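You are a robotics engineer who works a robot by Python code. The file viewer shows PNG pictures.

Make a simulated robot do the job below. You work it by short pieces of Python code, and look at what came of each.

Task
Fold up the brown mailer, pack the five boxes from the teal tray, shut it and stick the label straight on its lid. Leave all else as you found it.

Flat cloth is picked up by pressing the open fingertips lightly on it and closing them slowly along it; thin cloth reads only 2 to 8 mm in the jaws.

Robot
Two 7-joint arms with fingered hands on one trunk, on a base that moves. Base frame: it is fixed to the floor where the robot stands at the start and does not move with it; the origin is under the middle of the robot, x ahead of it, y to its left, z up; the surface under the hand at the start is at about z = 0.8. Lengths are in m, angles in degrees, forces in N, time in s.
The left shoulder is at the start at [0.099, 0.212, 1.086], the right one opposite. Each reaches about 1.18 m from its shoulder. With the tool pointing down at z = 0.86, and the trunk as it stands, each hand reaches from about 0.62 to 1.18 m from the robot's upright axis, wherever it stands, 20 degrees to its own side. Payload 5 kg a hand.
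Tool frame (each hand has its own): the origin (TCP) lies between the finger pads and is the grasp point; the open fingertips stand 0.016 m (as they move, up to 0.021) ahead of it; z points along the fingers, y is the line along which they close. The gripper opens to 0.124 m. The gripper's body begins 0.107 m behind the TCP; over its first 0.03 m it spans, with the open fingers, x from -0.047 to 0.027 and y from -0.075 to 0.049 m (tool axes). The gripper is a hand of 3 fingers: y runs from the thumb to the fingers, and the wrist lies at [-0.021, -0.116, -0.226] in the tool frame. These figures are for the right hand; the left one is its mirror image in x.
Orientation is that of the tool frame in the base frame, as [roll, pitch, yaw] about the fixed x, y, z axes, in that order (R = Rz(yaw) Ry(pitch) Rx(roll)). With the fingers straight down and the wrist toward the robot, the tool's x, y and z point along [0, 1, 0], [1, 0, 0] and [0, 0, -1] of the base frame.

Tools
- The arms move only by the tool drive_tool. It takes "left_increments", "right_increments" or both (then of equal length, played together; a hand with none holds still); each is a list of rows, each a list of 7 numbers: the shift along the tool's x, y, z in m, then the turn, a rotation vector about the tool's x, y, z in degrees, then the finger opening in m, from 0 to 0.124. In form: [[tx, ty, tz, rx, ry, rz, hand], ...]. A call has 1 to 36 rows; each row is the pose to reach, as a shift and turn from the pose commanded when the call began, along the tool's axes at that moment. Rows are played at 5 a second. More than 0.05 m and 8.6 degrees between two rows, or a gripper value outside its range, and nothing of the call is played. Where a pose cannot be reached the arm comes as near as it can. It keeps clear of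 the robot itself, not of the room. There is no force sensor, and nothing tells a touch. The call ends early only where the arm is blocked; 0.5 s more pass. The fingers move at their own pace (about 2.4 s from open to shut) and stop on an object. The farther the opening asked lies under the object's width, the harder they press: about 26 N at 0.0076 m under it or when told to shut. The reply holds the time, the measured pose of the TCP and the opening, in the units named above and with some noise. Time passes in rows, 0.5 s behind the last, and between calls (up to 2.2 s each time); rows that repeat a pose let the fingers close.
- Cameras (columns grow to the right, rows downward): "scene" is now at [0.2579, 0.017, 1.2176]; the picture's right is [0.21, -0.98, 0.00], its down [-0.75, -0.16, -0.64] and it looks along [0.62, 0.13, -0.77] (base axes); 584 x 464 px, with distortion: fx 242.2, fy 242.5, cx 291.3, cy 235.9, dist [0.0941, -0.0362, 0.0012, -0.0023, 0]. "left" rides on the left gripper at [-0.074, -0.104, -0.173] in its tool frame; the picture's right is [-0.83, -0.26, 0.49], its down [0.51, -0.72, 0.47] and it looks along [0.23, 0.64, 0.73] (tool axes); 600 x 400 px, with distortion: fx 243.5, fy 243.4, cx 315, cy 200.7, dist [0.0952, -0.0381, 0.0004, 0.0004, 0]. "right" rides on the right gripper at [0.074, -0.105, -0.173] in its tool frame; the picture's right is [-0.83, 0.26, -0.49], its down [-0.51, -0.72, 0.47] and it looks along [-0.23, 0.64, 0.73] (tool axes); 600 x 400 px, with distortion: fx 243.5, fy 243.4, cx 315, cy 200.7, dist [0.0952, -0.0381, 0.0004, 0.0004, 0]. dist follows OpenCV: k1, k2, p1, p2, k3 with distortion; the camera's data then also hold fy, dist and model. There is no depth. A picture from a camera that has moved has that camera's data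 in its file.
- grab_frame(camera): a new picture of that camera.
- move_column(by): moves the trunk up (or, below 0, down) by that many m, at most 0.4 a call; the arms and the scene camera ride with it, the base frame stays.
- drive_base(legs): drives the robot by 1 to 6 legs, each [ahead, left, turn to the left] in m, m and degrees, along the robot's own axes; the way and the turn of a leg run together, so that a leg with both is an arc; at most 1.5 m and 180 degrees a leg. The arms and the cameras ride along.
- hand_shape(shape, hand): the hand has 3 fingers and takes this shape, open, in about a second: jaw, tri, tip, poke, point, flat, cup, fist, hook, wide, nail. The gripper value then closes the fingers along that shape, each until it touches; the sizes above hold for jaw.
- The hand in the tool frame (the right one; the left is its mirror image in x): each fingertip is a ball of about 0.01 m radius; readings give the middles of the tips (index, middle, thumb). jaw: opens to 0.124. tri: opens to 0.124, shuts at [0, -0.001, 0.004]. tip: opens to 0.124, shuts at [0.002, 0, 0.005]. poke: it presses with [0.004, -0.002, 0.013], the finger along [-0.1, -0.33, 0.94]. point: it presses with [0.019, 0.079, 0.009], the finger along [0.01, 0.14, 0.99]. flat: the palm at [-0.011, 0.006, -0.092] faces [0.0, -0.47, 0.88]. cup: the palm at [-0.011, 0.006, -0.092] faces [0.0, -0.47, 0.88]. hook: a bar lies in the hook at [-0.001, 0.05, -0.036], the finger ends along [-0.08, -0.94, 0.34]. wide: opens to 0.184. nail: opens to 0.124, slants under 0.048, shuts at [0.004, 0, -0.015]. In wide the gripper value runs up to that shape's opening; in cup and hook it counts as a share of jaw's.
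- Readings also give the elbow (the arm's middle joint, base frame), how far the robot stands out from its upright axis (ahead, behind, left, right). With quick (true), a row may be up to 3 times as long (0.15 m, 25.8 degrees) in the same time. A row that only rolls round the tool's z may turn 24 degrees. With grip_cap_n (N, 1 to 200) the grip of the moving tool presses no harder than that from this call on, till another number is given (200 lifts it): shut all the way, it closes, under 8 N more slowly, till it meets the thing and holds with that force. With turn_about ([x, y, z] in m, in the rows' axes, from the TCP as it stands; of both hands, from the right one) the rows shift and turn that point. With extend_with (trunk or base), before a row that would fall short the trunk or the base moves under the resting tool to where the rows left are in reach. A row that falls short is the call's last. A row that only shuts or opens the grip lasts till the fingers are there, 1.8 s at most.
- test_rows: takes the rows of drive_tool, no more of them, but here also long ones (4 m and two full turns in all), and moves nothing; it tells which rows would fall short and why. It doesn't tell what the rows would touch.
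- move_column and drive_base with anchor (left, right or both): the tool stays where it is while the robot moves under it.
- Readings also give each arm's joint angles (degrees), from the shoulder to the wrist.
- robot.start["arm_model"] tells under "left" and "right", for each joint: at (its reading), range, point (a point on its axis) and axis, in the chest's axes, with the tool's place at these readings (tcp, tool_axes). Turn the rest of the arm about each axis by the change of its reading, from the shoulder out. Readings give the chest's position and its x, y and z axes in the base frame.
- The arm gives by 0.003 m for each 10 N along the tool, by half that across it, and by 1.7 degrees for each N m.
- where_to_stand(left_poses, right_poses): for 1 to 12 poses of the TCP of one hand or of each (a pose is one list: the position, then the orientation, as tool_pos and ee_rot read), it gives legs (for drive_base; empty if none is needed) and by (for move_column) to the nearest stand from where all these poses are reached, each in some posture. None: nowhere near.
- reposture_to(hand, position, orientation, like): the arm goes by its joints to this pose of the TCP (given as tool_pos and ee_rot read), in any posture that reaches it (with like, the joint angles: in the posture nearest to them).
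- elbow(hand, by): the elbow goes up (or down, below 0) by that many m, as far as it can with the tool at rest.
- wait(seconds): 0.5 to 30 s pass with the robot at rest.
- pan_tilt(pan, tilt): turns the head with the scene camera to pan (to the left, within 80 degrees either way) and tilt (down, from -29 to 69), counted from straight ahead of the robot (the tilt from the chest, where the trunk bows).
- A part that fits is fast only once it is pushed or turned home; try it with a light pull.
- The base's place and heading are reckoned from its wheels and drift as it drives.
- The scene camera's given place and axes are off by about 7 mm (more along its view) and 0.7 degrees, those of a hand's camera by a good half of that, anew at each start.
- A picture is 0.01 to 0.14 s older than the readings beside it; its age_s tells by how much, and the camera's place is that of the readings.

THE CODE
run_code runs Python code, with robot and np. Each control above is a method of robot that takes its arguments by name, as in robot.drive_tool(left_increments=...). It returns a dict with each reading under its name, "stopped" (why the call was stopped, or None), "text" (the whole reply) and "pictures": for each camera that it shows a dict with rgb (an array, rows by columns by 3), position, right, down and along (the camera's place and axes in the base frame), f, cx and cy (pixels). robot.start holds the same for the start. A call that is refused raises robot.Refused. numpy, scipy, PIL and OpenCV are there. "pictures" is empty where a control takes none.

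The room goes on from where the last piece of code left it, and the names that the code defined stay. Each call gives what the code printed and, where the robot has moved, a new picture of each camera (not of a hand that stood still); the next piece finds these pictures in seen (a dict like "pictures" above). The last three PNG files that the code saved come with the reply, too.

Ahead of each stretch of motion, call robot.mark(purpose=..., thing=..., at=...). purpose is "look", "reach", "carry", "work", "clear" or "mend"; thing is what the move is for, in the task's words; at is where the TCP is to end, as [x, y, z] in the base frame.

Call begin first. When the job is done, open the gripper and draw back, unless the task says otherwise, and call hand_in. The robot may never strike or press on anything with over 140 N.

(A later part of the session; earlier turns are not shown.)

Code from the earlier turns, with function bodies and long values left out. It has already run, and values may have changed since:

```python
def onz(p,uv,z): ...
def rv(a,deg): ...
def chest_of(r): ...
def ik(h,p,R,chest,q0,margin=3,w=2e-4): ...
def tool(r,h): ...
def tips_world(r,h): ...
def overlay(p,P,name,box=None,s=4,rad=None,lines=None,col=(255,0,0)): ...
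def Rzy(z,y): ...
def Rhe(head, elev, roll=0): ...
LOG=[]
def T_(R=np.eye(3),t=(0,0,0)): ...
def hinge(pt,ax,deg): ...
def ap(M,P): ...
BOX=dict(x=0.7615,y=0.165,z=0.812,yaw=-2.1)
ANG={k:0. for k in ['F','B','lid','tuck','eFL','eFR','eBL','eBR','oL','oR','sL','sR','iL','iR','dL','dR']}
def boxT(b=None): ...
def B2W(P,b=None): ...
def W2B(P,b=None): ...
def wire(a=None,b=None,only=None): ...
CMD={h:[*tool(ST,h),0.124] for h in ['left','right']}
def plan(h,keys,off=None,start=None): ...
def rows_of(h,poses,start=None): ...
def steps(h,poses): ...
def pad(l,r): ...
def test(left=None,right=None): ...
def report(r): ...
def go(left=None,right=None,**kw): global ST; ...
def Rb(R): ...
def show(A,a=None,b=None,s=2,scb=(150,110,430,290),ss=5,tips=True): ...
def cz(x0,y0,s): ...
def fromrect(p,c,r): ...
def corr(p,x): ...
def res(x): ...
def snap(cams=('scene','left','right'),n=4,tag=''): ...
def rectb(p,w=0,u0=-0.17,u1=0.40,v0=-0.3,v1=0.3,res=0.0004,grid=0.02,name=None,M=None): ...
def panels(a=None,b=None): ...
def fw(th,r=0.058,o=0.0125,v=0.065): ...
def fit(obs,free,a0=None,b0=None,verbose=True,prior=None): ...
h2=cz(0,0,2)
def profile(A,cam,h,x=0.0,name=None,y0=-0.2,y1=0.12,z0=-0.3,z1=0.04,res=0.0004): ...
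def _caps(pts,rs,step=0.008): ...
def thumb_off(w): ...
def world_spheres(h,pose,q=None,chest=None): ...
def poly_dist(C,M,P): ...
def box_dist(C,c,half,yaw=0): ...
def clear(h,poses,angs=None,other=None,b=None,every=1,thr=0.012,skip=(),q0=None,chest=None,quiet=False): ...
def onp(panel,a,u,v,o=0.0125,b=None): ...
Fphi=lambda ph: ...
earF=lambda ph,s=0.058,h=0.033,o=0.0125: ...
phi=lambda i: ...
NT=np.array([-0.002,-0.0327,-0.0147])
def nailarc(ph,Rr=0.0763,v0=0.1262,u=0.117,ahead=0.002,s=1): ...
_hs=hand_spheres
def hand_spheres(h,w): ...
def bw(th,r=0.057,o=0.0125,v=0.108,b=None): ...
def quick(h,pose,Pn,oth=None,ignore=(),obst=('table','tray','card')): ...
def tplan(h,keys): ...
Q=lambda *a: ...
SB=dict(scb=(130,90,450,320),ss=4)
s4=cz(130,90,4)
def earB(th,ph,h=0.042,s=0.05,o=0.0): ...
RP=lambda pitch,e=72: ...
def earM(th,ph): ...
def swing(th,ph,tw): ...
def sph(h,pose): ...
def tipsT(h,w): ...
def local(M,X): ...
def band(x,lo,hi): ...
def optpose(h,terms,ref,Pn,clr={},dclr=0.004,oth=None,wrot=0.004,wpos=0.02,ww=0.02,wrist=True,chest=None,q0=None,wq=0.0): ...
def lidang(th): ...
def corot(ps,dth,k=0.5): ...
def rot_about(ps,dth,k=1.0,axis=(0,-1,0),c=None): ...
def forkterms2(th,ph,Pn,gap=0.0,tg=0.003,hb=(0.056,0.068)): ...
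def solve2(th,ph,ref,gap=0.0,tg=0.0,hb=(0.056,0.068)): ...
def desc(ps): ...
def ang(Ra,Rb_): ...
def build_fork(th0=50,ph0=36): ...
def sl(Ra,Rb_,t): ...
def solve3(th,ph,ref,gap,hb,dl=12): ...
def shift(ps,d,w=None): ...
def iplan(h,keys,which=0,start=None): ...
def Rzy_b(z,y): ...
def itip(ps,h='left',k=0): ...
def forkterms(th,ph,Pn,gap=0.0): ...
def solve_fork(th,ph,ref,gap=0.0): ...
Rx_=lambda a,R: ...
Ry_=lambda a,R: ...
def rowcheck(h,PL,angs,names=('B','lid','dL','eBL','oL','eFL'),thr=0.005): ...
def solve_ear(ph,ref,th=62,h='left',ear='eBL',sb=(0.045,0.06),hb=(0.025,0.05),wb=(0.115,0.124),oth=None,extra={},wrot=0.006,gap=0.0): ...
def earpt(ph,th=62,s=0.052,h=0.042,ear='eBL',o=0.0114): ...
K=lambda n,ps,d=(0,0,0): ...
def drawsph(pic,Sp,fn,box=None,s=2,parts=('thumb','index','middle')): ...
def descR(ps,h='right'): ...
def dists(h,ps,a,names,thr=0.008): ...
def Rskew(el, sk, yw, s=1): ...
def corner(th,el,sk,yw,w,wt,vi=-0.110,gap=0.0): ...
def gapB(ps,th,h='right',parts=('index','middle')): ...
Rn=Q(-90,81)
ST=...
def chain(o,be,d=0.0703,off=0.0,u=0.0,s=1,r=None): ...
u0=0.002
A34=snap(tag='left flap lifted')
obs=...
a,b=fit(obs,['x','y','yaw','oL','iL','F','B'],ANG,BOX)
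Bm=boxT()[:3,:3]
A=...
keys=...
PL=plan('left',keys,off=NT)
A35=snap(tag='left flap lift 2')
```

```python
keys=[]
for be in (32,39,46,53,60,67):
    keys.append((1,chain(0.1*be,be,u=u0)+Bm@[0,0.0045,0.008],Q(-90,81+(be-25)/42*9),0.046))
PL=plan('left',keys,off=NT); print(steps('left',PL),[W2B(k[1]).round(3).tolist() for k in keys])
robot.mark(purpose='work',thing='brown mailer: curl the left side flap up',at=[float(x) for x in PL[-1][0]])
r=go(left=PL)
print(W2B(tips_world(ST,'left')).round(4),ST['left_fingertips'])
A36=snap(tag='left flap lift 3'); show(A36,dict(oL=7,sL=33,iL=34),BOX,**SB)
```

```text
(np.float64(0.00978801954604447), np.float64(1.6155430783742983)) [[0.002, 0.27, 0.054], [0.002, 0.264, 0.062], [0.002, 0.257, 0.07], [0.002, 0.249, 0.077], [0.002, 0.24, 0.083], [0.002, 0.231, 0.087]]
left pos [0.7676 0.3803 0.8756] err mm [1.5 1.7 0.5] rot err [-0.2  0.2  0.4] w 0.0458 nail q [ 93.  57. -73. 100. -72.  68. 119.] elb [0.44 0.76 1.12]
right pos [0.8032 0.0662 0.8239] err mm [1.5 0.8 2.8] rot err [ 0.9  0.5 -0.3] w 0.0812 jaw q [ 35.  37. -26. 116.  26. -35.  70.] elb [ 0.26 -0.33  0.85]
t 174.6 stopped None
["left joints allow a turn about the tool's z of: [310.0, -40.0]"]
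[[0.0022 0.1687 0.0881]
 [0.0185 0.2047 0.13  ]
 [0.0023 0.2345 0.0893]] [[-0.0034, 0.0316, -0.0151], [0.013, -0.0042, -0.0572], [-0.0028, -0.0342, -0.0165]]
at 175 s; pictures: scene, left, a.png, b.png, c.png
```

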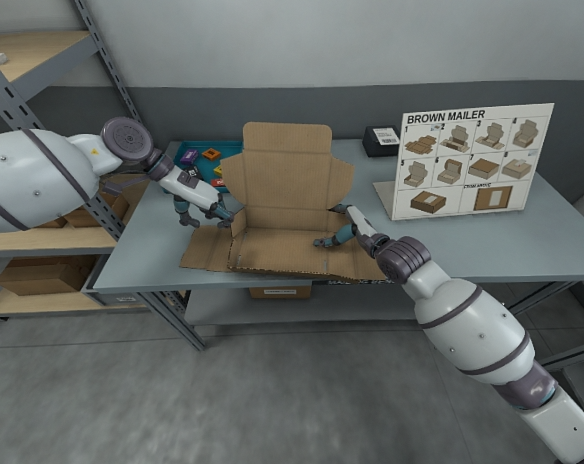

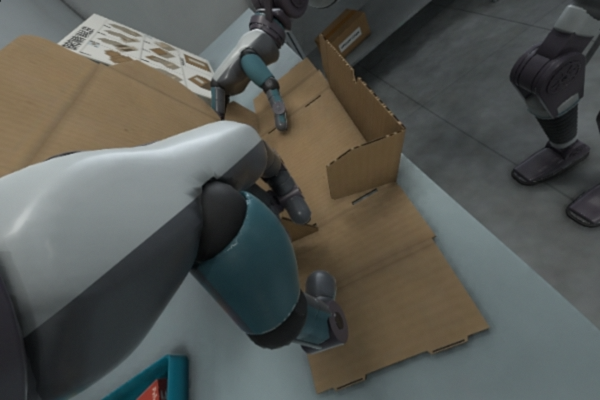

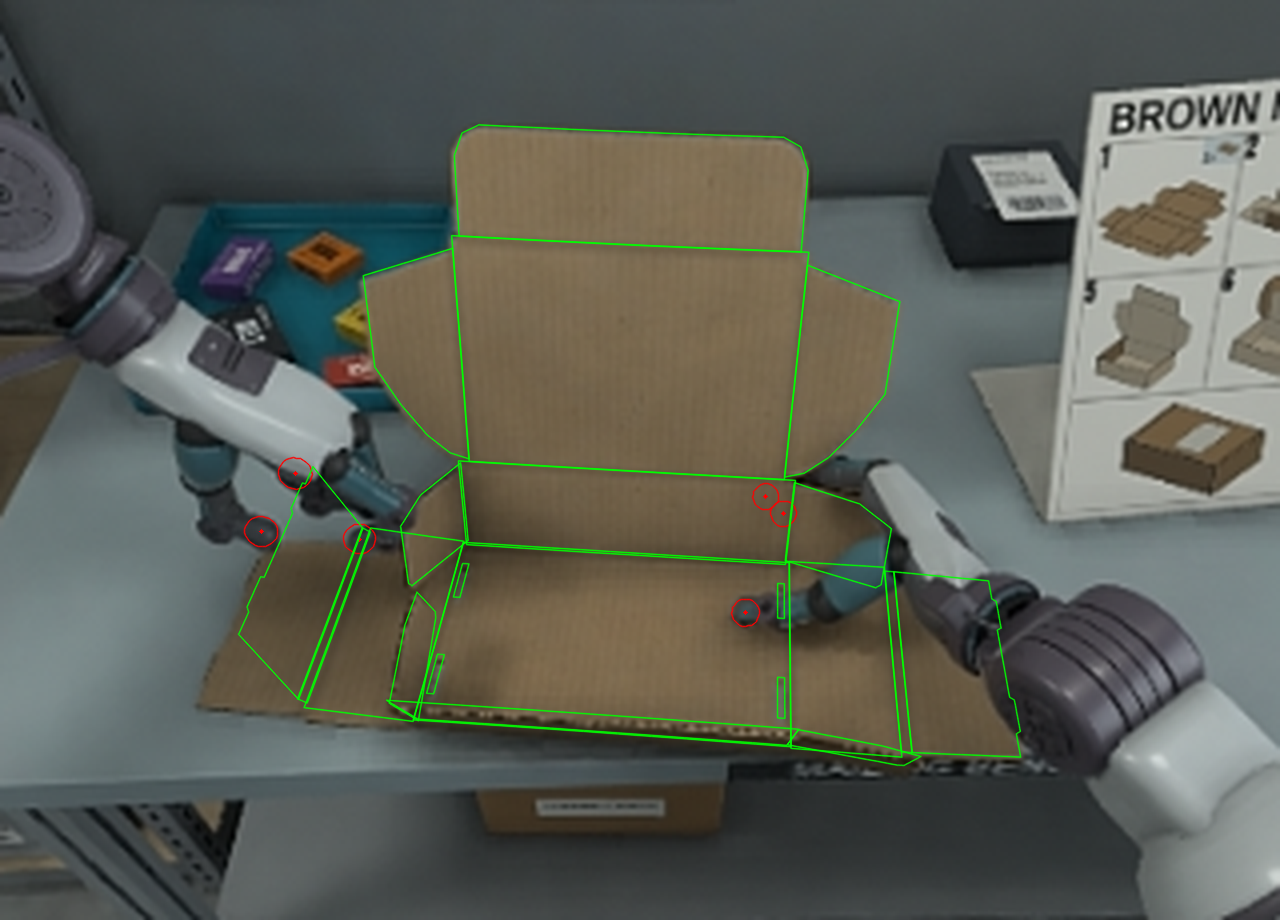

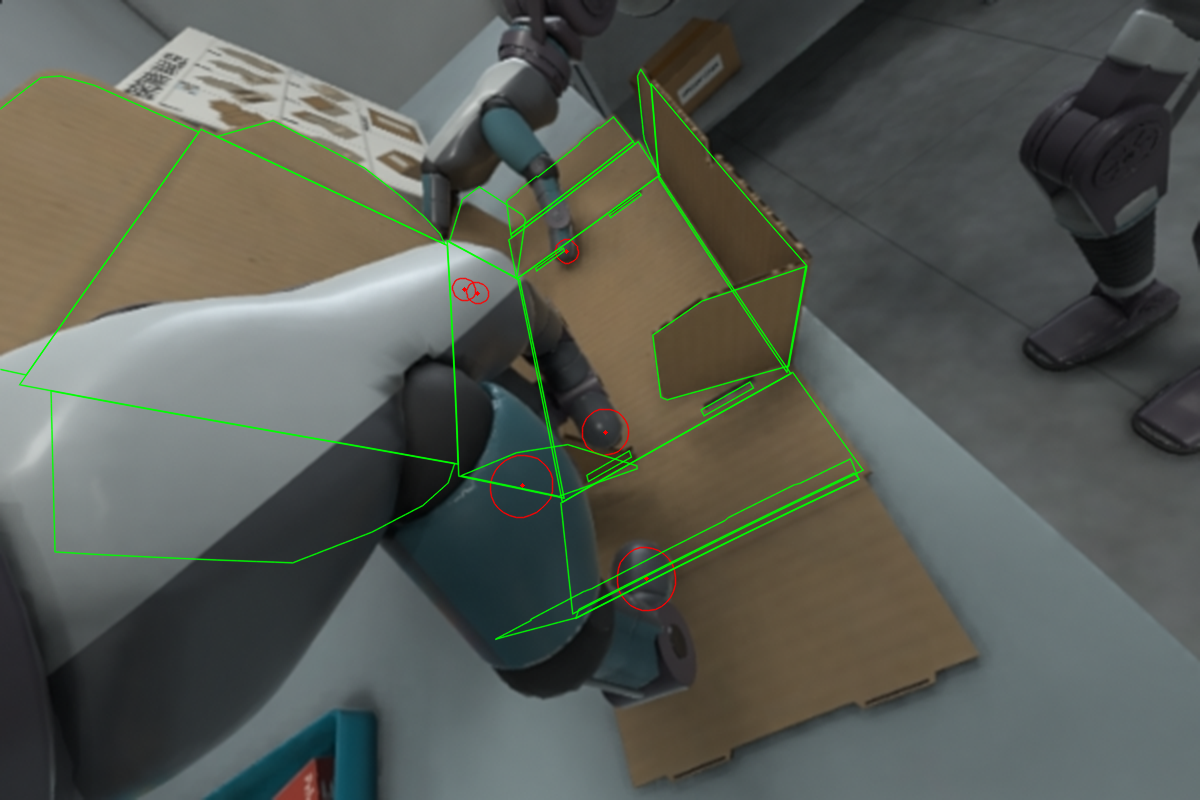

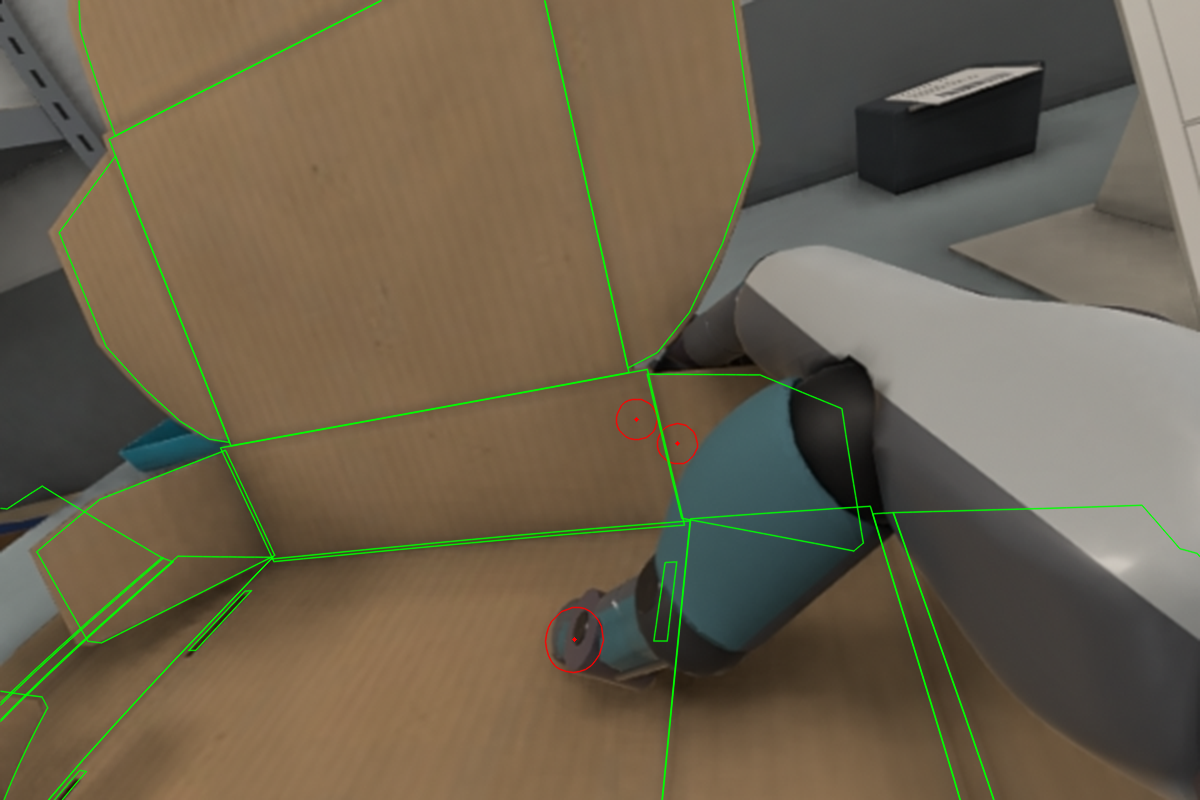

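```python
A=A36
obs=[(A['scene'],'iL',(-.0757,.2793),s4(198,707)),(A['scene'],'lid',(.315,.118),s4(452,237)),(A['scene'],'lid',(.315,-.118),s4(808,252)),
(A['left'],'iL',(-.0757,.2793),h2(979,657)),(A['left'],'iL',(.0757,.2793),h2(634,786)),(A['left'],'oL',(-.083,.202),h2(872,472)),(A['left'],'floor',(-.0433,.1225),h2(727,394)),(A['left'],'F',(-.155,.1262),h2(810,259)),(A['left'],'eFL',(-.087,.2025),h2(661,398)),
(A['right'],'floor',(.0433,.1225),h2(218,624)),(A['right'],'B',(.155,-.1262),h2(650,372))]
a,b=fit(obs,['x','y','yaw','iL','F','B'],ANG,BOX)
def polar(a,r,u=0.002,s=1): return B2W([u,s*(0.2055+r*np.cos(np.radians(a))),-0.0014+r*np.sin(np.radians(a))])
```

```text
{'x': (np.float64(0.7407), np.float64(0.8)), 'y': (np.float64(0.1804), np.float64(0.4)), 'yaw': (np.float64(-5.2814), np.float64(0.2)), 'iL': (np.float64(-0.9), np.float64(1.6)), 'F': (np.float64(68.0), np.float64(0.9)), 'B': (np.float64(71.6), np.float64(1.5))}
res [1.  0.4 0.6 0.7 0.6 0.6 1.5 0.5 2.2 0.2 0.5]
at 175 s; pictures: none, as the robot has not moved
```

```python
BOX.update(x=0.7412,y=0.1805,yaw=-5.3); ANG.update(B=72.0,F=68.0); Bm=boxT()[:3,:3]
def scoop_keys(u,s=1):
    hd=-90*s
    ks=[(2,B2W([u,s*0.286,0.0035]),Q(hd,81),0.046),(2,B2W([u,s*0.281,0.0045]),Q(hd,81),0.046)]
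    for a_,r_,e_ in [(10.5,.078,81),(17,.079,80),(23,.080,75),(27.5,.081,68),(31,.0815,61),(33.5,.0815,54),(35.5,.0815,47),(37.5,.0805,40),(40,.078,36),(43,.074,35),(47,.069,35),(52,.064,35)]:
        ks.append((1,polar(a_,r_,u,s),Q(hd,e_),0.046))
    return ks
keys=[(2,B2W([u0,0.272,0.07]),Q(-90,86),0.046),(3,B2W([u0,0.297,0.022]),Rn,0.046),(2,B2W([u0,0.296,0.0035]),Rn,0.046)]+scoop_keys(u0)
PL=plan('left',keys,off=NT); print(steps('left',PL))
clear('left',PL[-3:],thr=0.02,skip=('iL','sL','oL'))
PR=plan('right',[(3,CMD['right'][0]+np.array([0,0,-0.002]),None,None)])
robot.mark(purpose='mend',thing='brown mailer: scoop the left side flap up with the thumb',at=[float(x) for x in PL[-1][0]])
r=go(left=PL,right=PR)
print(W2B(tips_world(ST,'left')).round(4),ST['left_fingertips'])
A37=snap(tag='left flap scoop'); show(A37,dict(oL=15,sL=22,iL=23),BOX,**SB)
```

```text
(np.float64(0.023341845380361676), np.float64(7.000000000000014))
  end q [ 71.  55. -60.  77. -17.  78.  75.] elbow [0.4  0.74 1.03]
left pos [0.7656 0.3937 0.8715] err mm [0.6 0.4 1.4] rot err [-0.1 -0.1  0.4] w 0.0455 nail q [ 68.  54. -55.  78. -20.  78.  77.] elb [0.39 0.74 1.01]
right pos [0.8027 0.0665 0.8243] err mm [1.  1.1 5.2] rot err [0.8 0.7 0.2] w 0.0813 jaw q [ 36.  38. -26. 116.  26. -35.  70.] elb [ 0.26 -0.33  0.85]
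t 179.6 stopped None
["left joints allow a turn about the tool's z of: [270.0, -90.0]", "right joints allow a turn about the tool's z of: [130.0, -320.0]"]
[[0.0012 0.2088 0.1034]
 [0.0172 0.2639 0.0981]
 [0.0021 0.2467 0.0513]] [[-0.0034, 0.0316, -0.0151], [0.013, -0.0042, -0.0572], [-0.0023, -0.0328, -0.0164]]
at 180 s; pictures: scene, left, a.png, b.png, c.png
```

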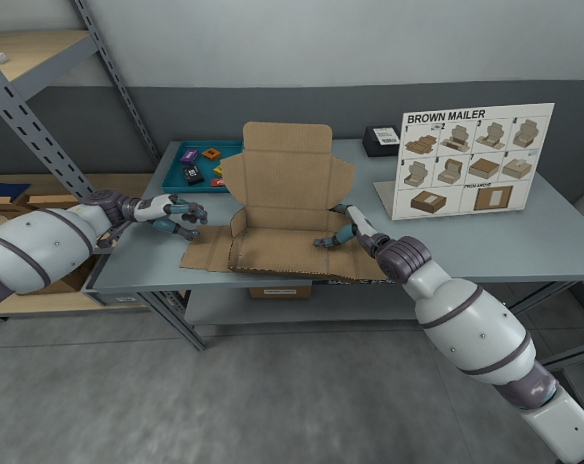

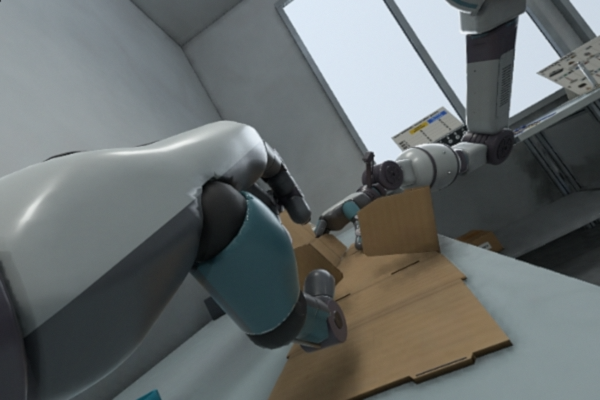

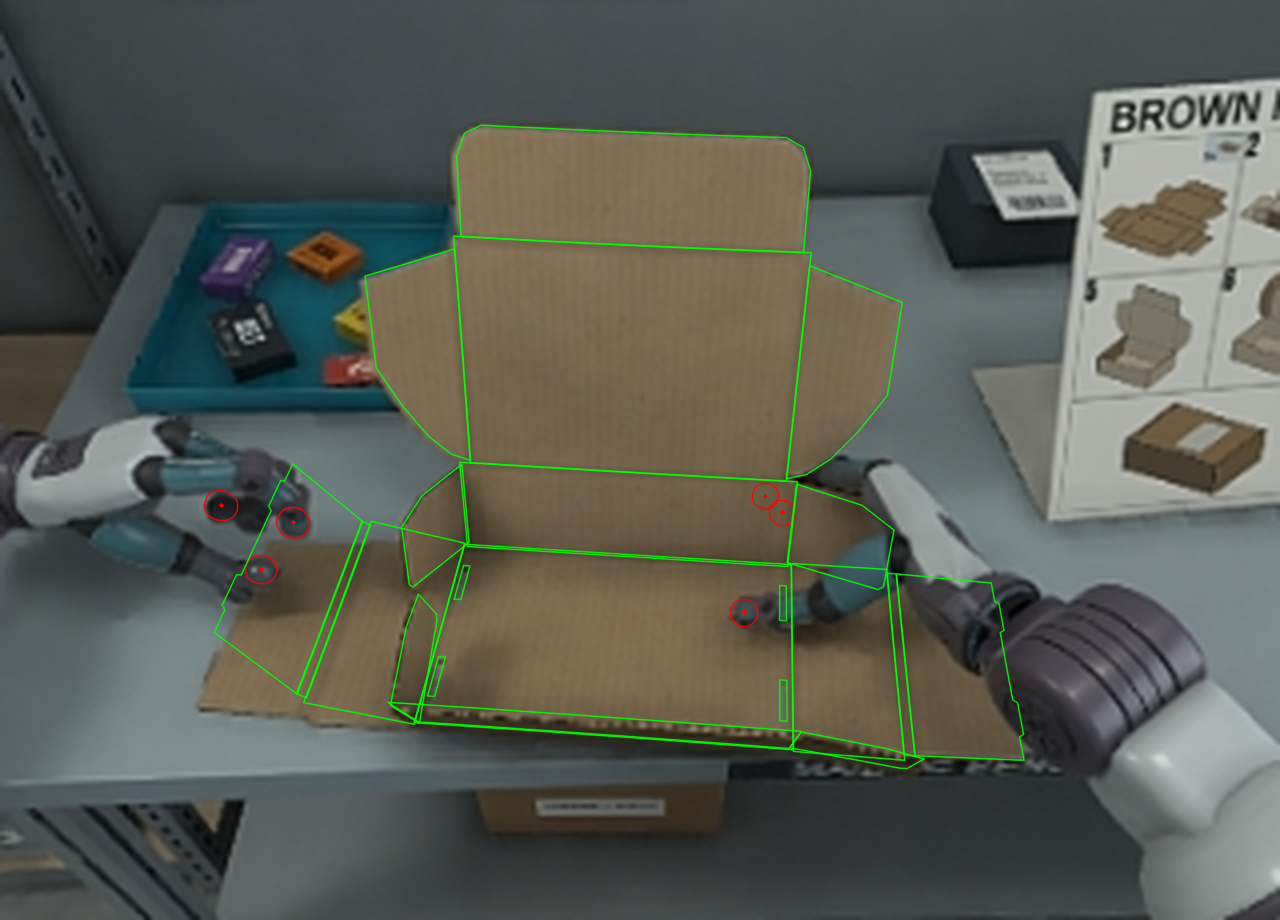

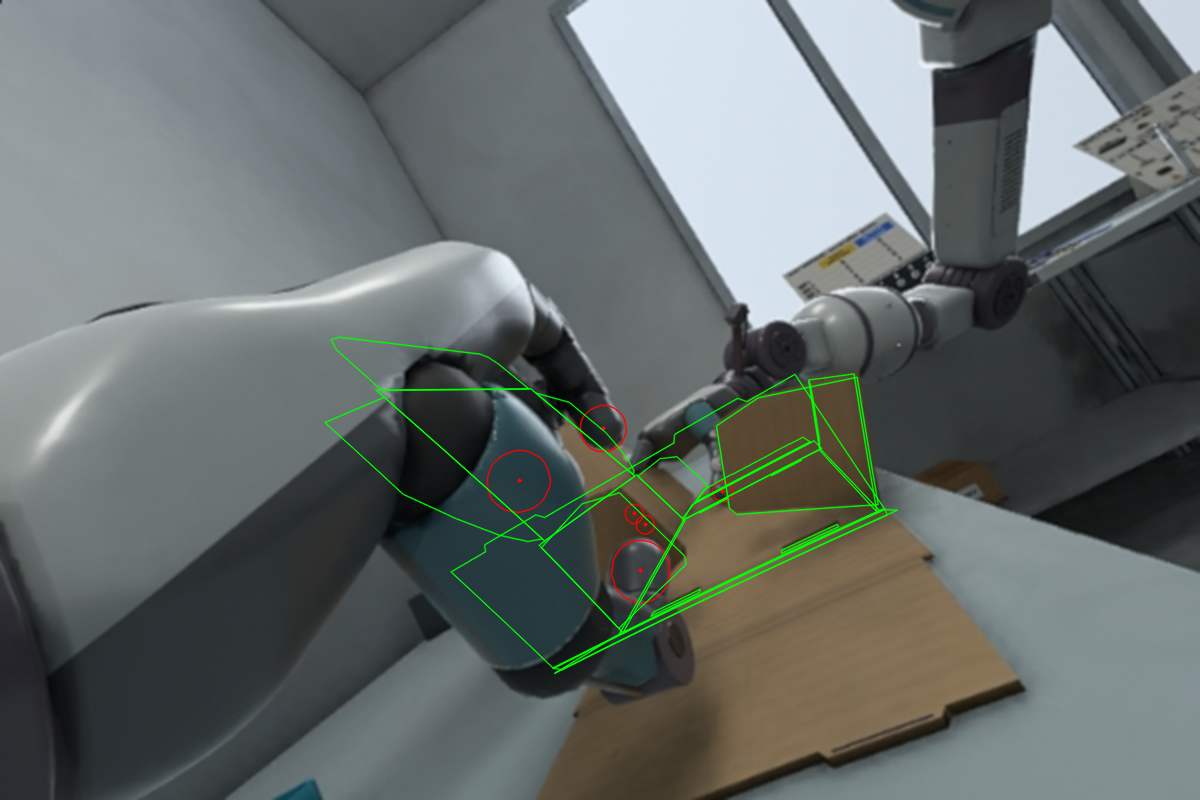

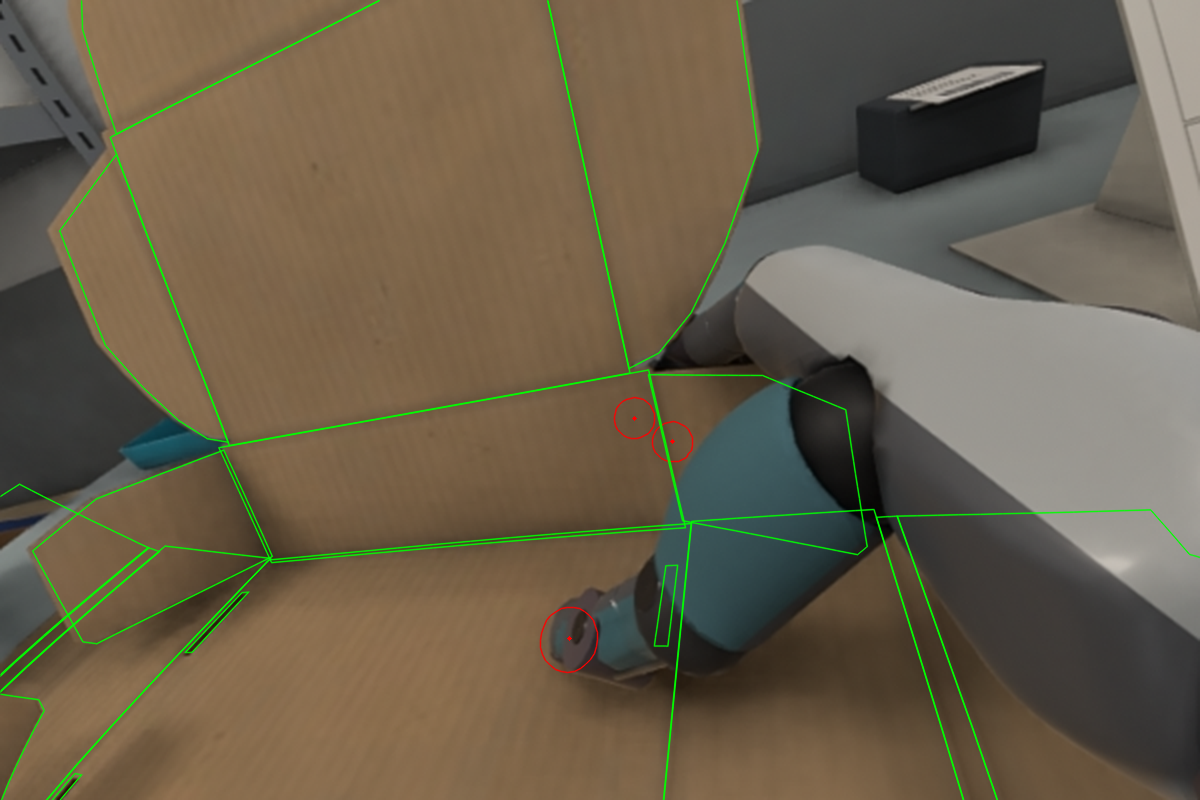

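```python
A=A37
obs=[(A['scene'],'iL',(-.0757,.2793),s4(199,709)),(A['scene'],'lid',(.315,.118),s4(453,237)),(A['scene'],'lid',(.315,-.118),s4(809,252)),
(A['left'],'iL',(-.0757,.2793),h2(1020,680)),(A['left'],'oL',(-.083,.202),h2(931,553)),(A['left'],'iL',(-.029,.2793),h2(820,752)),(A['left'],'F',(-.155,.1262),h2(861,377)),(A['left'],'eFL',(-.087,.2025),h2(727,511)),
(A['right'],'floor',(.0433,.1225),h2(216,624)),(A['right'],'B',(.155,-.1262),h2(650,372))]
a,b=fit(obs,['x','y','yaw','F','B'],ANG,BOX)
Rn=Q(-90,81)
keys=[(4,B2W([u0,0.285,0.045]),Q(-90,60),0.046),(4,B2W([u0,0.297,0.016]),Rn,0.046),(2,B2W([u0,0.296,0.0035]),Rn,0.046),(2,B2W([u0,0.286,0.0035]),Rn,0.046),(2,B2W([u0,0.281,0.0045]),Rn,0.046)]
for a_,r_ in [(10,.0775),(15.5,.078),(21,.0785),(27,.079),(33,.0795),(39,.0795),(45,.0795),(51,.0795),(57,.079),(63,.079),(69,.0785),(75,.078)]: keys.append((1,polar(a_,r_,u0),Rn,0.046))
PL=plan('left',keys,off=NT); print(steps('left',PL))
```

```text
{'x': (np.float64(0.74), np.float64(1.1)), 'y': (np.float64(0.1797), np.float64(0.5)), 'yaw': (np.float64(-5.1574), np.float64(0.3)), 'F': (np.float64(67.1), np.float64(1.4)), 'B': (np.float64(72.1), np.float64(1.5))}
res [1.5 0.1 0.7 1.4 0.9 2.5 3.  2.9 0.6 0.9]
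(np.float64(0.012793442590922048), np.float64(6.874094311506546))
at 180 s; pictures: none, as the robot has not moved
```

```python
BOX.update(x=0.7403,y=0.1799,yaw=-5.25); Bm=boxT()[:3,:3]; Rn=Q(-90,81)
keys=[(4,B2W([u0,0.285,0.045]),Q(-90,60),0.046),(4,B2W([u0,0.297,0.016]),Rn,0.046),(2,B2W([u0,0.296,0.0035]),Rn,0.046),(2,B2W([u0,0.286,0.0035]),Rn,0.046),(2,B2W([u0,0.281,0.0045]),Rn,0.046)]
for a_,r_ in [(10,.0775),(15.5,.078),(21,.0785),(27,.079),(33,.0795),(39,.0795),(45,.0795),(51,.0795),(57,.079),(63,.079),(69,.0785),(75,.078)]: keys.append((1,polar(a_,r_,u0),Rn,0.046))
PL=plan('left',keys,off=NT)
robot.mark(purpose='mend',thing='brown mailer: lift the left side flap on the nail',at=[float(x) for x in PL[-1][0]])
r=go(left=PL)
print(W2B(tips_world(ST,'left')).round(4),ST['left_fingertips'])
A38=snap(tag='left flap lift 4'); show(A38,dict(oL=0,sL=35,iL=35),BOX,**SB)
```

```text
left pos [0.7638 0.372  0.868 ] err mm [2.  2.2 0.8] rot err [-0.3  0.   0.2] w 0.0456 nail q [ 89.  58. -70.  98. -63.  65. 112.] elb [0.43 0.76 1.11]
right pos [0.8027 0.0665 0.8244] err mm [1.  1.1 5.3] rot err [ 0.9  0.6 -0. ] w 0.0813 jaw q [ 36.  38. -26. 116.  26. -35.  70.] elb [ 0.26 -0.33  0.85]
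t 185.2 stopped None
["left joints allow a turn about the tool's z of: [300.0, -40.0]"]
[[0.0025 0.1647 0.0853]
 [0.0188 0.2069 0.1211]
 [0.0022 0.2296 0.0751]] [[-0.0034, 0.0316, -0.0151], [0.013, -0.0042, -0.0572], [-0.0035, -0.0341, -0.0155]]
at 185 s; pictures: scene, left, a.png, b.png, c.png
```

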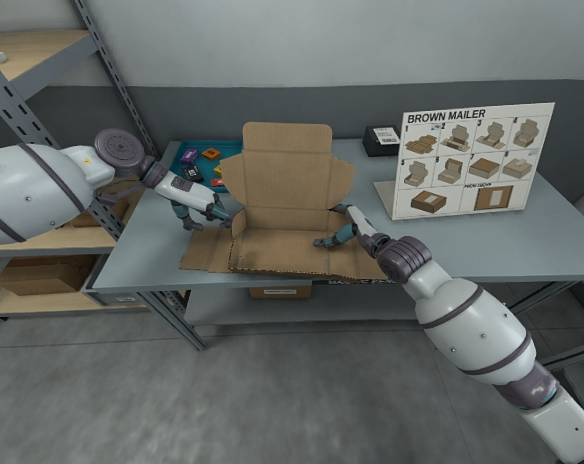

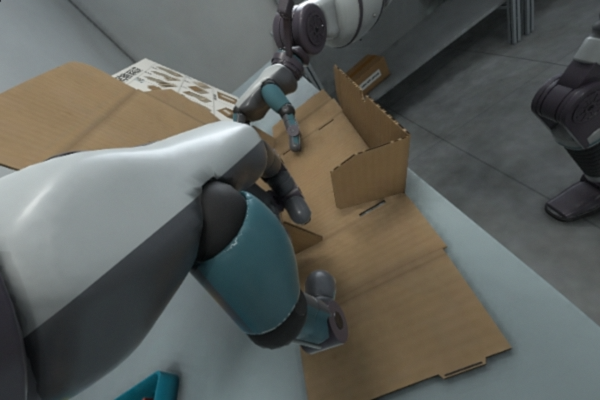

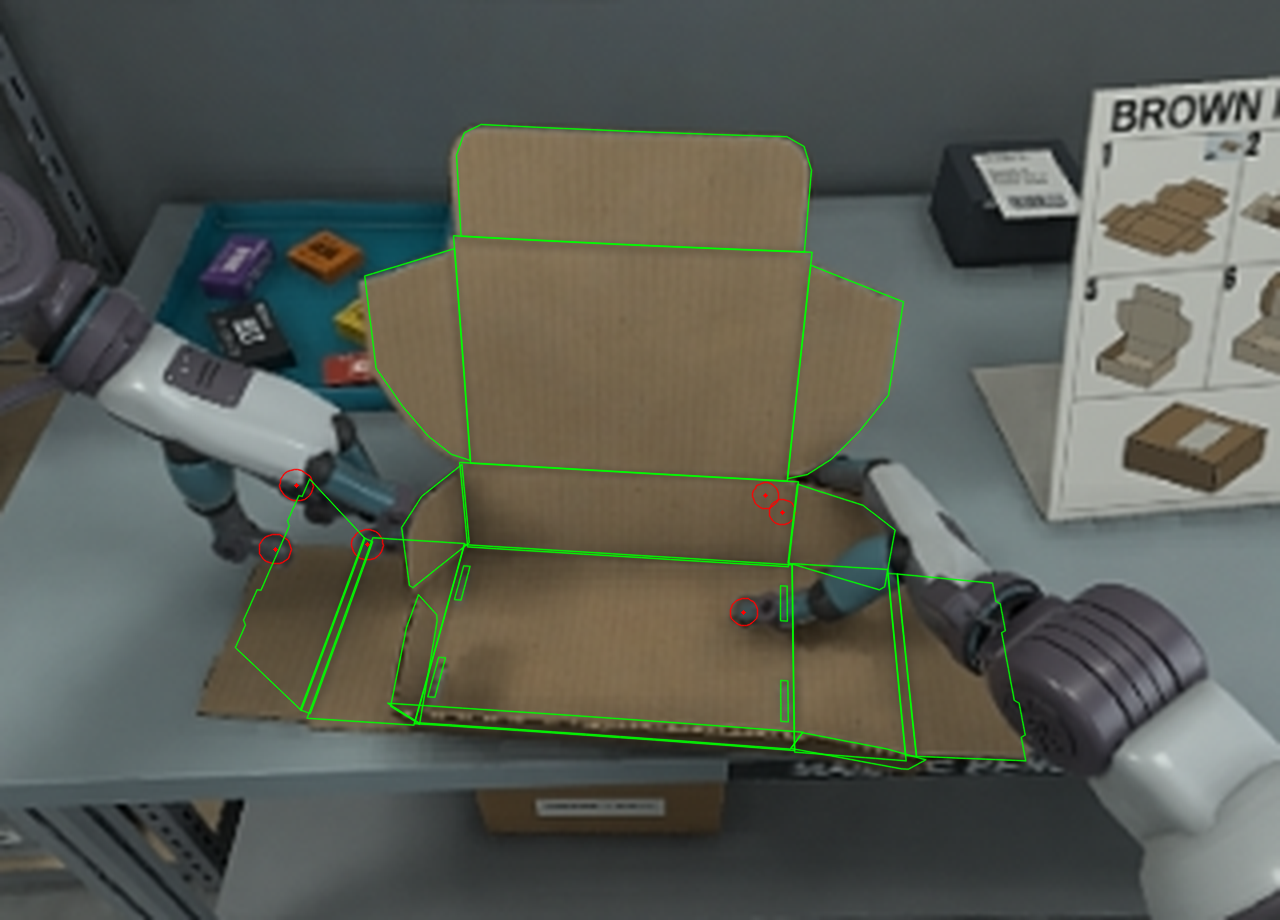

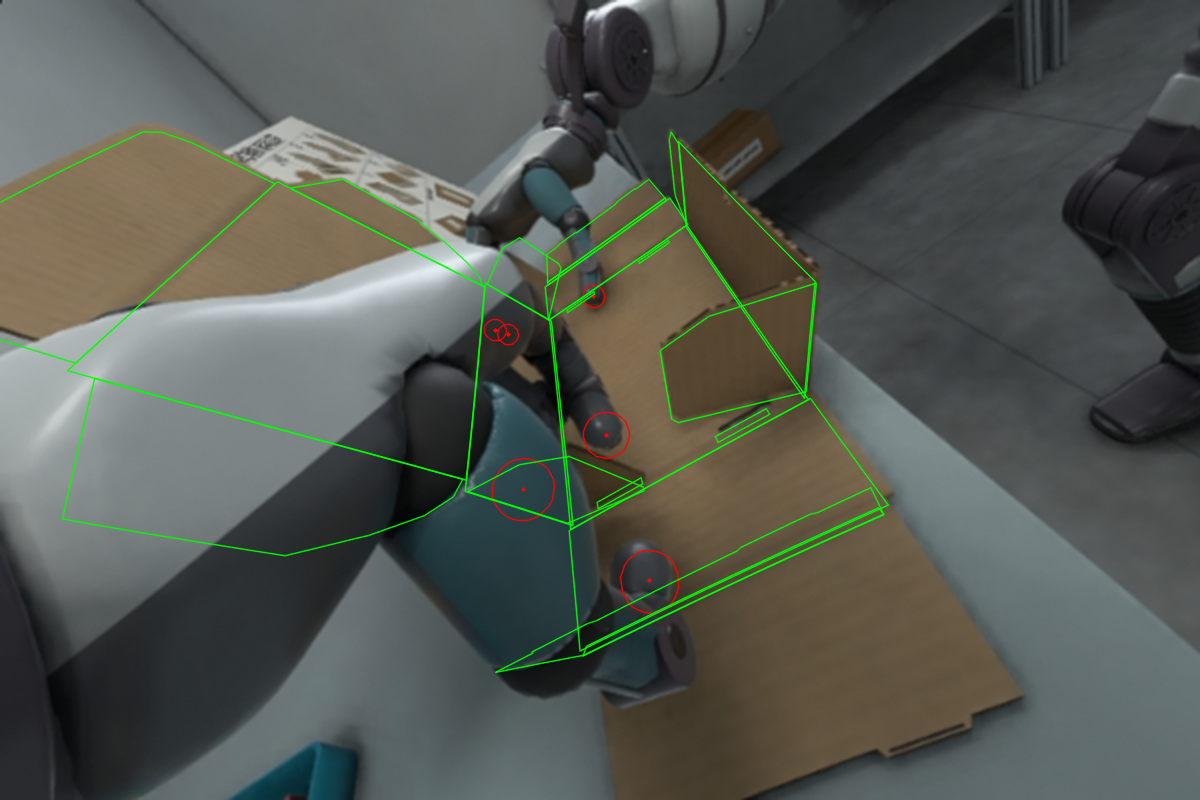

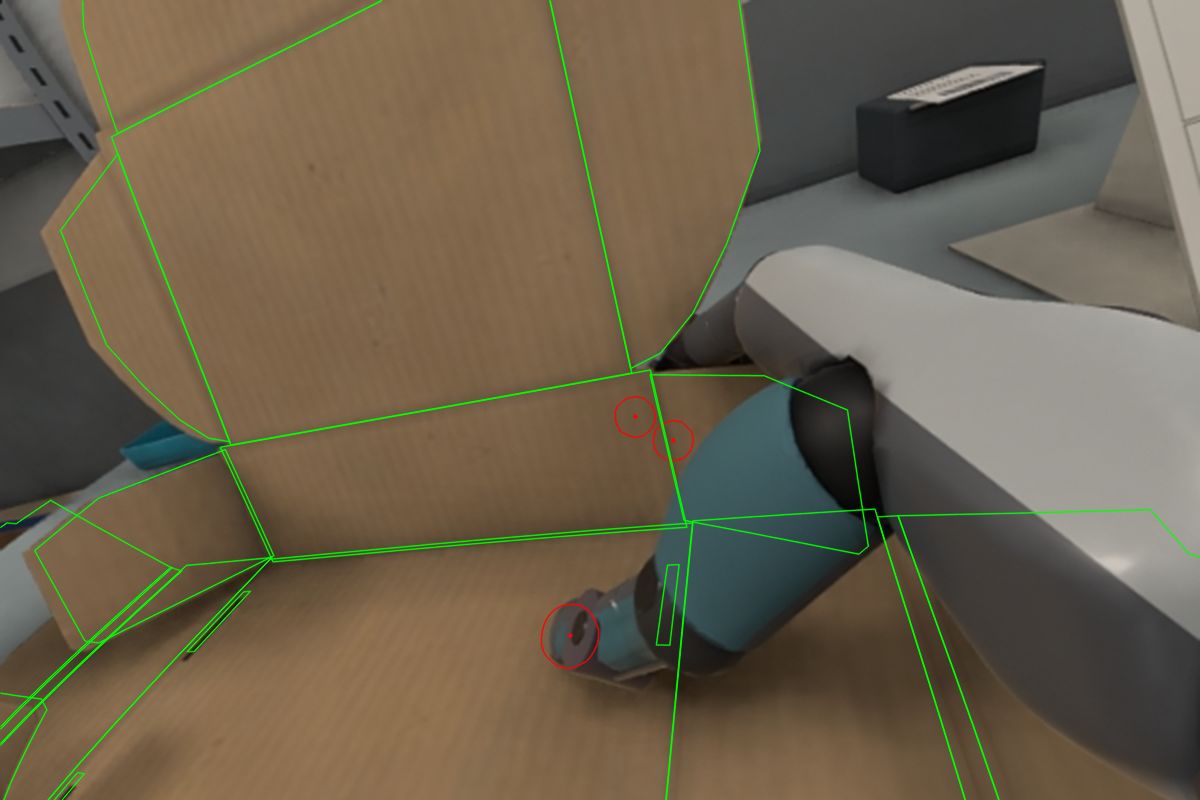

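```python
A=A38
obs=[(A['scene'],'iL',(-.0757,.2793),s4(198,712)),(A['scene'],'lid',(.315,.118),s4(451,238)),(A['scene'],'lid',(.315,-.118),s4(808,252)),
(A['left'],'iL',(-.0757,.2793),h2(1022,697)),(A['left'],'oL',(-.083,.202),h2(893,493)),(A['left'],'iL',(-.029,.2793),h2(877,749)),(A['left'],'F',(-.155,.1262),h2(820,271)),(A['left'],'eFL',(-.087,.2025),h2(673,417)),(A['left'],'floor',(-.0433,.1225),h2(744,417)),
(A['right'],'floor',(.0433,.1225),h2(215,628)),(A['right'],'B',(.155,-.1262),h2(648,372))]
a,b=fit(obs,['x','y','yaw','F','B'],ANG,BOX)
print('bench edge',[onz(A['left'],h2(*uv),0.8).round(4).tolist() for uv in [(830,348),(900,412),(1000,498),(1100,580),(1190,648)]])
print(W2B(tips_world(ST,'right'),b).round(4))
overlay(A['left'],None,'b.png',(380,140,600,400),5,0.01,lines=wire(a,b))
```

```text
{'x': (np.float64(0.7383), np.float64(1.1)), 'y': (np.float64(0.1781), np.float64(0.4)), 'yaw': (np.float64(-4.4938), np.float64(0.3)), 'F': (np.float64(67.5), np.float64(0.9)), 'B': (np.float64(73.3), np.float64(1.6))}
res [0.8 0.5 1.1 0.2 0.8 2.1 1.  1.8 1.3 1.3 1.4]
bench edge [[0.6417, 0.29, 0.8], [0.6426, 0.3505, 0.8], [0.6421, 0.4064, 0.8], [0.6407, 0.4438, 0.8], [0.638, 0.4685, 0.8]]
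[[ 0.122  -0.1048  0.0342]
 [ 0.1221 -0.1194  0.0164]
 [ 0.0231 -0.0905  0.0126]]
at 185 s; pictures: b.png
```

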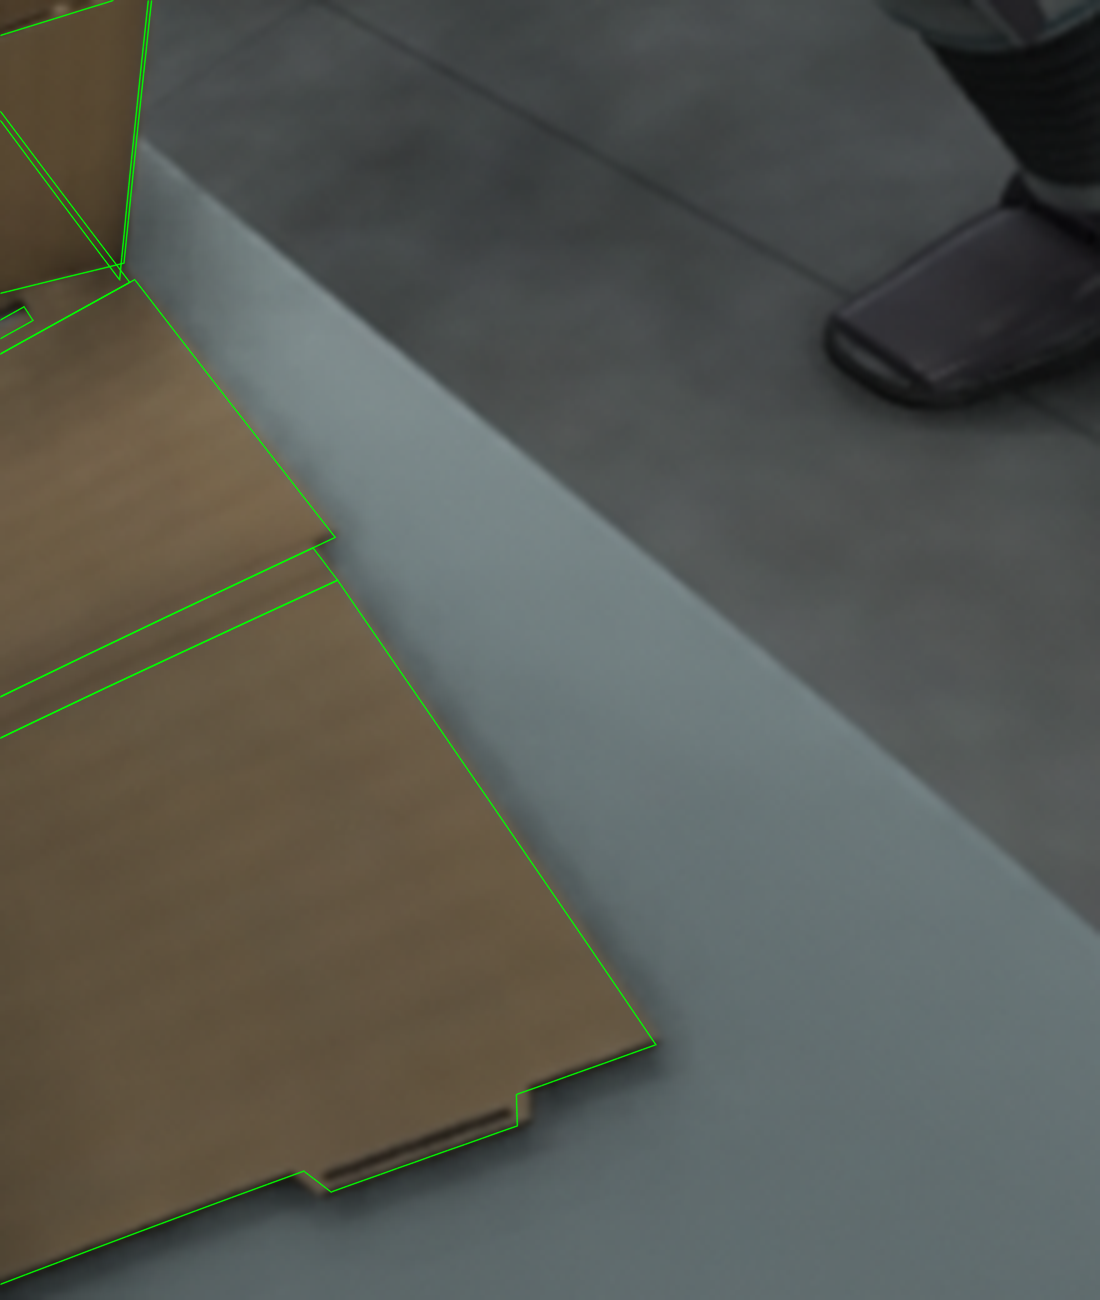

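```python
BOX.update(x=0.7385,y=0.1783,yaw=-4.55); ANG.update(B=73.0,F=67.5); Bm=boxT()[:3,:3]
c_=cz(380,140,5); print([onz(A38['left'],c_(*uv),0.8).round(4).tolist() for uv in [(140,138),(500,440),(800,682),(1095,932)]])
NI=np.array([-0.0034,0.0316,-0.0151])
piv=tips_world(ST,'right')[2].copy(); piv[2]=0
def yawp(p,d): return piv+rv([0,0,1],d)@(np.asarray(p)-piv)
Rp=Q(-20,97); DY=12.0
keys=[(5,B2W([0.05,0.225,0.06]),sl(CMD['left'][1],Rp,0.5),0.046),(5,B2W([0.096,0.25,0.025]),Rp,0.046),(3,B2W([0.097,0.25,0.0035]),Rp,0.046)]
PL=plan('left',keys,off=NI); print(steps('left',PL))
dl=np.array([0.5,1.6,3.2,5,6.8,8.6,10.2,11.4,12.0])
pl0=B2W([0.085,0.25,0.0035]); st=PL[-1]
PL+=[[B2W([0.0905,0.25,0.0035])-Rp@NI,Rp,0.046]]+[[yawp(pl0,d)-Rp@NI,Rp,0.046] for d in dl]
PR=[list(CMD['right'])]*14+[[yawp(CMD['right'][0],d),rv([0,0,1],d)@CMD['right'][1],CMD['right'][2]] for d in dl]
clear('left',[[p,R,0.046] for p,R,w in PL[:14]],thr=0.012,skip=('iL','oL','sL'))
bN=dict(BOX); pc=yawp([BOX['x'],BOX['y'],0],DY); bN.update(x=pc[0],y=pc[1],yaw=BOX['yaw']+DY); print(bN,B2W([[-0.077,0.25,0],[-0.0757,0.279,0],[-0.082,0.129,0],[-0.082,-0.129,0]],bN).round(4))
clear('right',PR[-1:],b=bN,thr=0.02,skip=('B','eBR','dR','floor','lid'))
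test(PL,PR)
for hd,el in ((-12,45),(-25,45),(-40,45),(-25,55)):
    R_=Rhe(hd,el); p=np.array([0.625,0.41,0.785])-R_@thumb_off(0.06); print(hd,el,ik('left',p,R_,chest_of(ST),ST['left_joint angles']))
```

```text
[[0.6415, 0.2745, 0.8], [0.6399, 0.3838, 0.8], [0.6383, 0.4343, 0.8], [0.6375, 0.4702, 0.8]]
(np.float64(0.017181707383927252), np.float64(9.464328772161373))
  index-table: min -23.9 mm at row 12 (rows 8..13)
  middle-eBL: min 3.7 mm at row 0 (rows 0..0)
  middle-table: min -23.9 mm at row 12 (rows 7..13)
  thumb-table: min -15.3 mm at row 12 (rows 9..13)
  end q [  48.   22.   -4.  105. -147.   93.  168.] elbow [0.36 0.55 0.83]
{'x': np.float64(0.7196832158194049), 'y': np.float64(0.17300491179743788), 'z': 0.8027, 'yaw': 7.45} [[0.6109 0.4109 0.8027]
 [0.6084 0.4398 0.8027]
 [0.6216 0.2903 0.8027]
 [0.6551 0.0345 0.8027]]
  middle-table: min 5.7 mm at row 0 (rows 0..0)
  thumb-oR: min 10.8 mm at row 0 (rows 0..0)
  thumb-table: min -5.3 mm at row 0 (rows 0..0)
  end q [ 43.  43. -32. 111.  50. -28.  50.] elbow [ 0.3  -0.36  0.89]
left 23 rows, max step [0.017 9.464]
right 23 rows, max step [0.002 1.8  ]
every row is in reach
left fingertips at the last pose, as now bent (base frame): [[0.773, 0.433, 0.807], [0.752, 0.46, 0.853], [0.713, 0.46, 0.816]]
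right fingertips at the last pose, as now bent (base frame): [[0.853, 0.084, 0.833], [0.856, 0.07, 0.815], [0.754, 0.084, 0.811]]
-12 45 (array([ 52.6212,  76.0832, -77.9549, 133.8573, -56.6042, -55.0525, 113.7918]), np.float64(7.06541140402454e-08), np.float64(0.00022213862589942434))
-25 45 (array([ 56.8741,  79.9471, -80.3569, 130.408 , -68.6158, -40.3148, 126.2982]), np.float64(6.65895396552152e-08), np.float64(0.00019919433401432792))
-40 45 (array([ 39.7752,  80.5626, -57.9843, 125.0674, -99.369 , -23.6652, 154.9869]), np.float64(8.633498380568241e-06), np.float64(0.0011825659076838007))
-25 55 (array([ 64.4977,  80.4163, -82.9562, 132.7277, -45.4504, -34.3565, 109.2681]), np.float64(6.914671808816548e-08), np.float64(0.00023283388777749057))
at 185 s; pictures: scene
```

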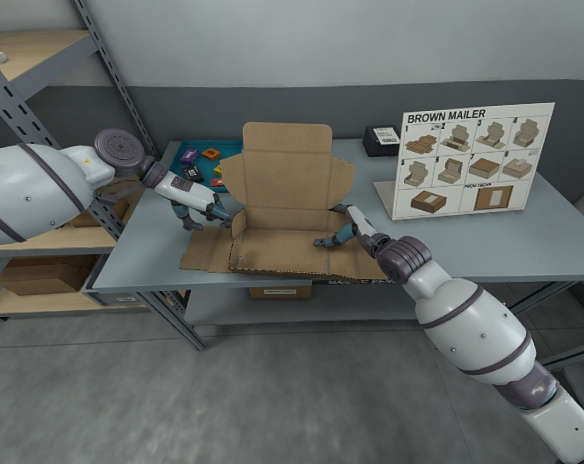

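```python
SHAPE={'left':'nail','right':'jaw'}
_hs_w=hand_spheres
def hand_spheres(h,w):
    if SHAPE[h]!='nail': return _hs_w(h,w)
    o=_hs(h,0.046); sg=-1 if h=='left' else 1; Y=lambda x,y,z:(sg*x,y,-z); d=(w-0.046)/2
    o['index']=np.array(_caps([Y(.008,.038,.098),Y(.006,.052+d/2,.056),Y(.004,.048+d,.028),Y(.0034,.0316+d,.0151)],[.012,.0125,.0115,.01]))
    o['middle']=np.array(_caps([Y(-.018,.04,.10),Y(-.016,.04,.045),Y(-.014,.015,.04),Y(-.013,-.004,.057)],[.012,.0125,.0105,.01]))
    o['thumb']=np.array(_caps([Y(.008,-.035,.122),Y(.006,-.045,.092),Y(.004,-.05-d/2,.064),Y(.003,-.052-d,.029),Y(.003,-.0335-d,.016)],[.018,.021,.016,.013,.0105]))
    return o
NT2=np.array([-0.003,-0.0335,-0.016])
drawsph(A38['scene'],sph('left',[*tool(A38['st'],'left'),0.046]),'a.png',(150,160,245,245),12)
Rp=Ry_(-8,Q(-92,81))
keys=[(4,B2W([0.065,0.258,0.05]),sl(CMD['left'][1],Rp,0.7),0.046),(3,B2W([0.096,0.266,0.018]),Rp,0.046),(2,B2W([0.096,0.266,0.002]),Rp,0.046)]
PL=plan('left',keys,off=NT2)
pl0=B2W([0.0835,0.266,0.002])
PL+=[[B2W([0.09,0.266,0.002])-Rp@NT2,Rp,0.046]]+[[yawp(pl0,d)-Rp@NT2,Rp,0.046] for d in dl]
print(steps('left',PL)); clear('left',PL[:10],thr=0.012)
PR=[list(CMD['right'])]*10+[[yawp(CMD['right'][0],d),rv([0,0,1],d)@CMD['right'][1],CMD['right'][2]] for d in dl]
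clear('left',PL[-1:],b=bN,thr=0.012)
```

```text
(np.float64(0.02003994626023545), np.float64(1.6889032645872506))
  index-eBL: min 10.2 mm at row 1 (rows 0..1)
  index-iL: min 4.6 mm at row 9 (rows 8..9)
  index-oL: min 1.2 mm at row 9 (rows 7..9)
  index-sL: min 2.7 mm at row 9 (rows 8..9)
  index-table: min 3.5 mm at row 8 (rows 7..9)
  thumb-iL: min 2.2 mm at row 9 (rows 7..9)
  thumb-table: min -5.8 mm at row 8 (rows 6..9)
  end q [ 86.  51. -69.  82. -64.  64.  95.] elbow [0.46 0.72 1.07]
  index-iL: min 1.9 mm at row 0 (rows 0..0)
  index-oL: min 1.0 mm at row 0 (rows 0..0)
  index-sL: min 0.8 mm at row 0 (rows 0..0)
  index-table: min 3.5 mm at row 0 (rows 0..0)
  thumb-iL: min -4.0 mm at row 0 (rows 0..0)
  thumb-table: min -5.8 mm at row 0 (rows 0..0)
  end q [ 82.  60. -70.  96. -64.  59.  97.] elbow [0.4  0.77 1.09]
at 185 s; pictures: a.png
```

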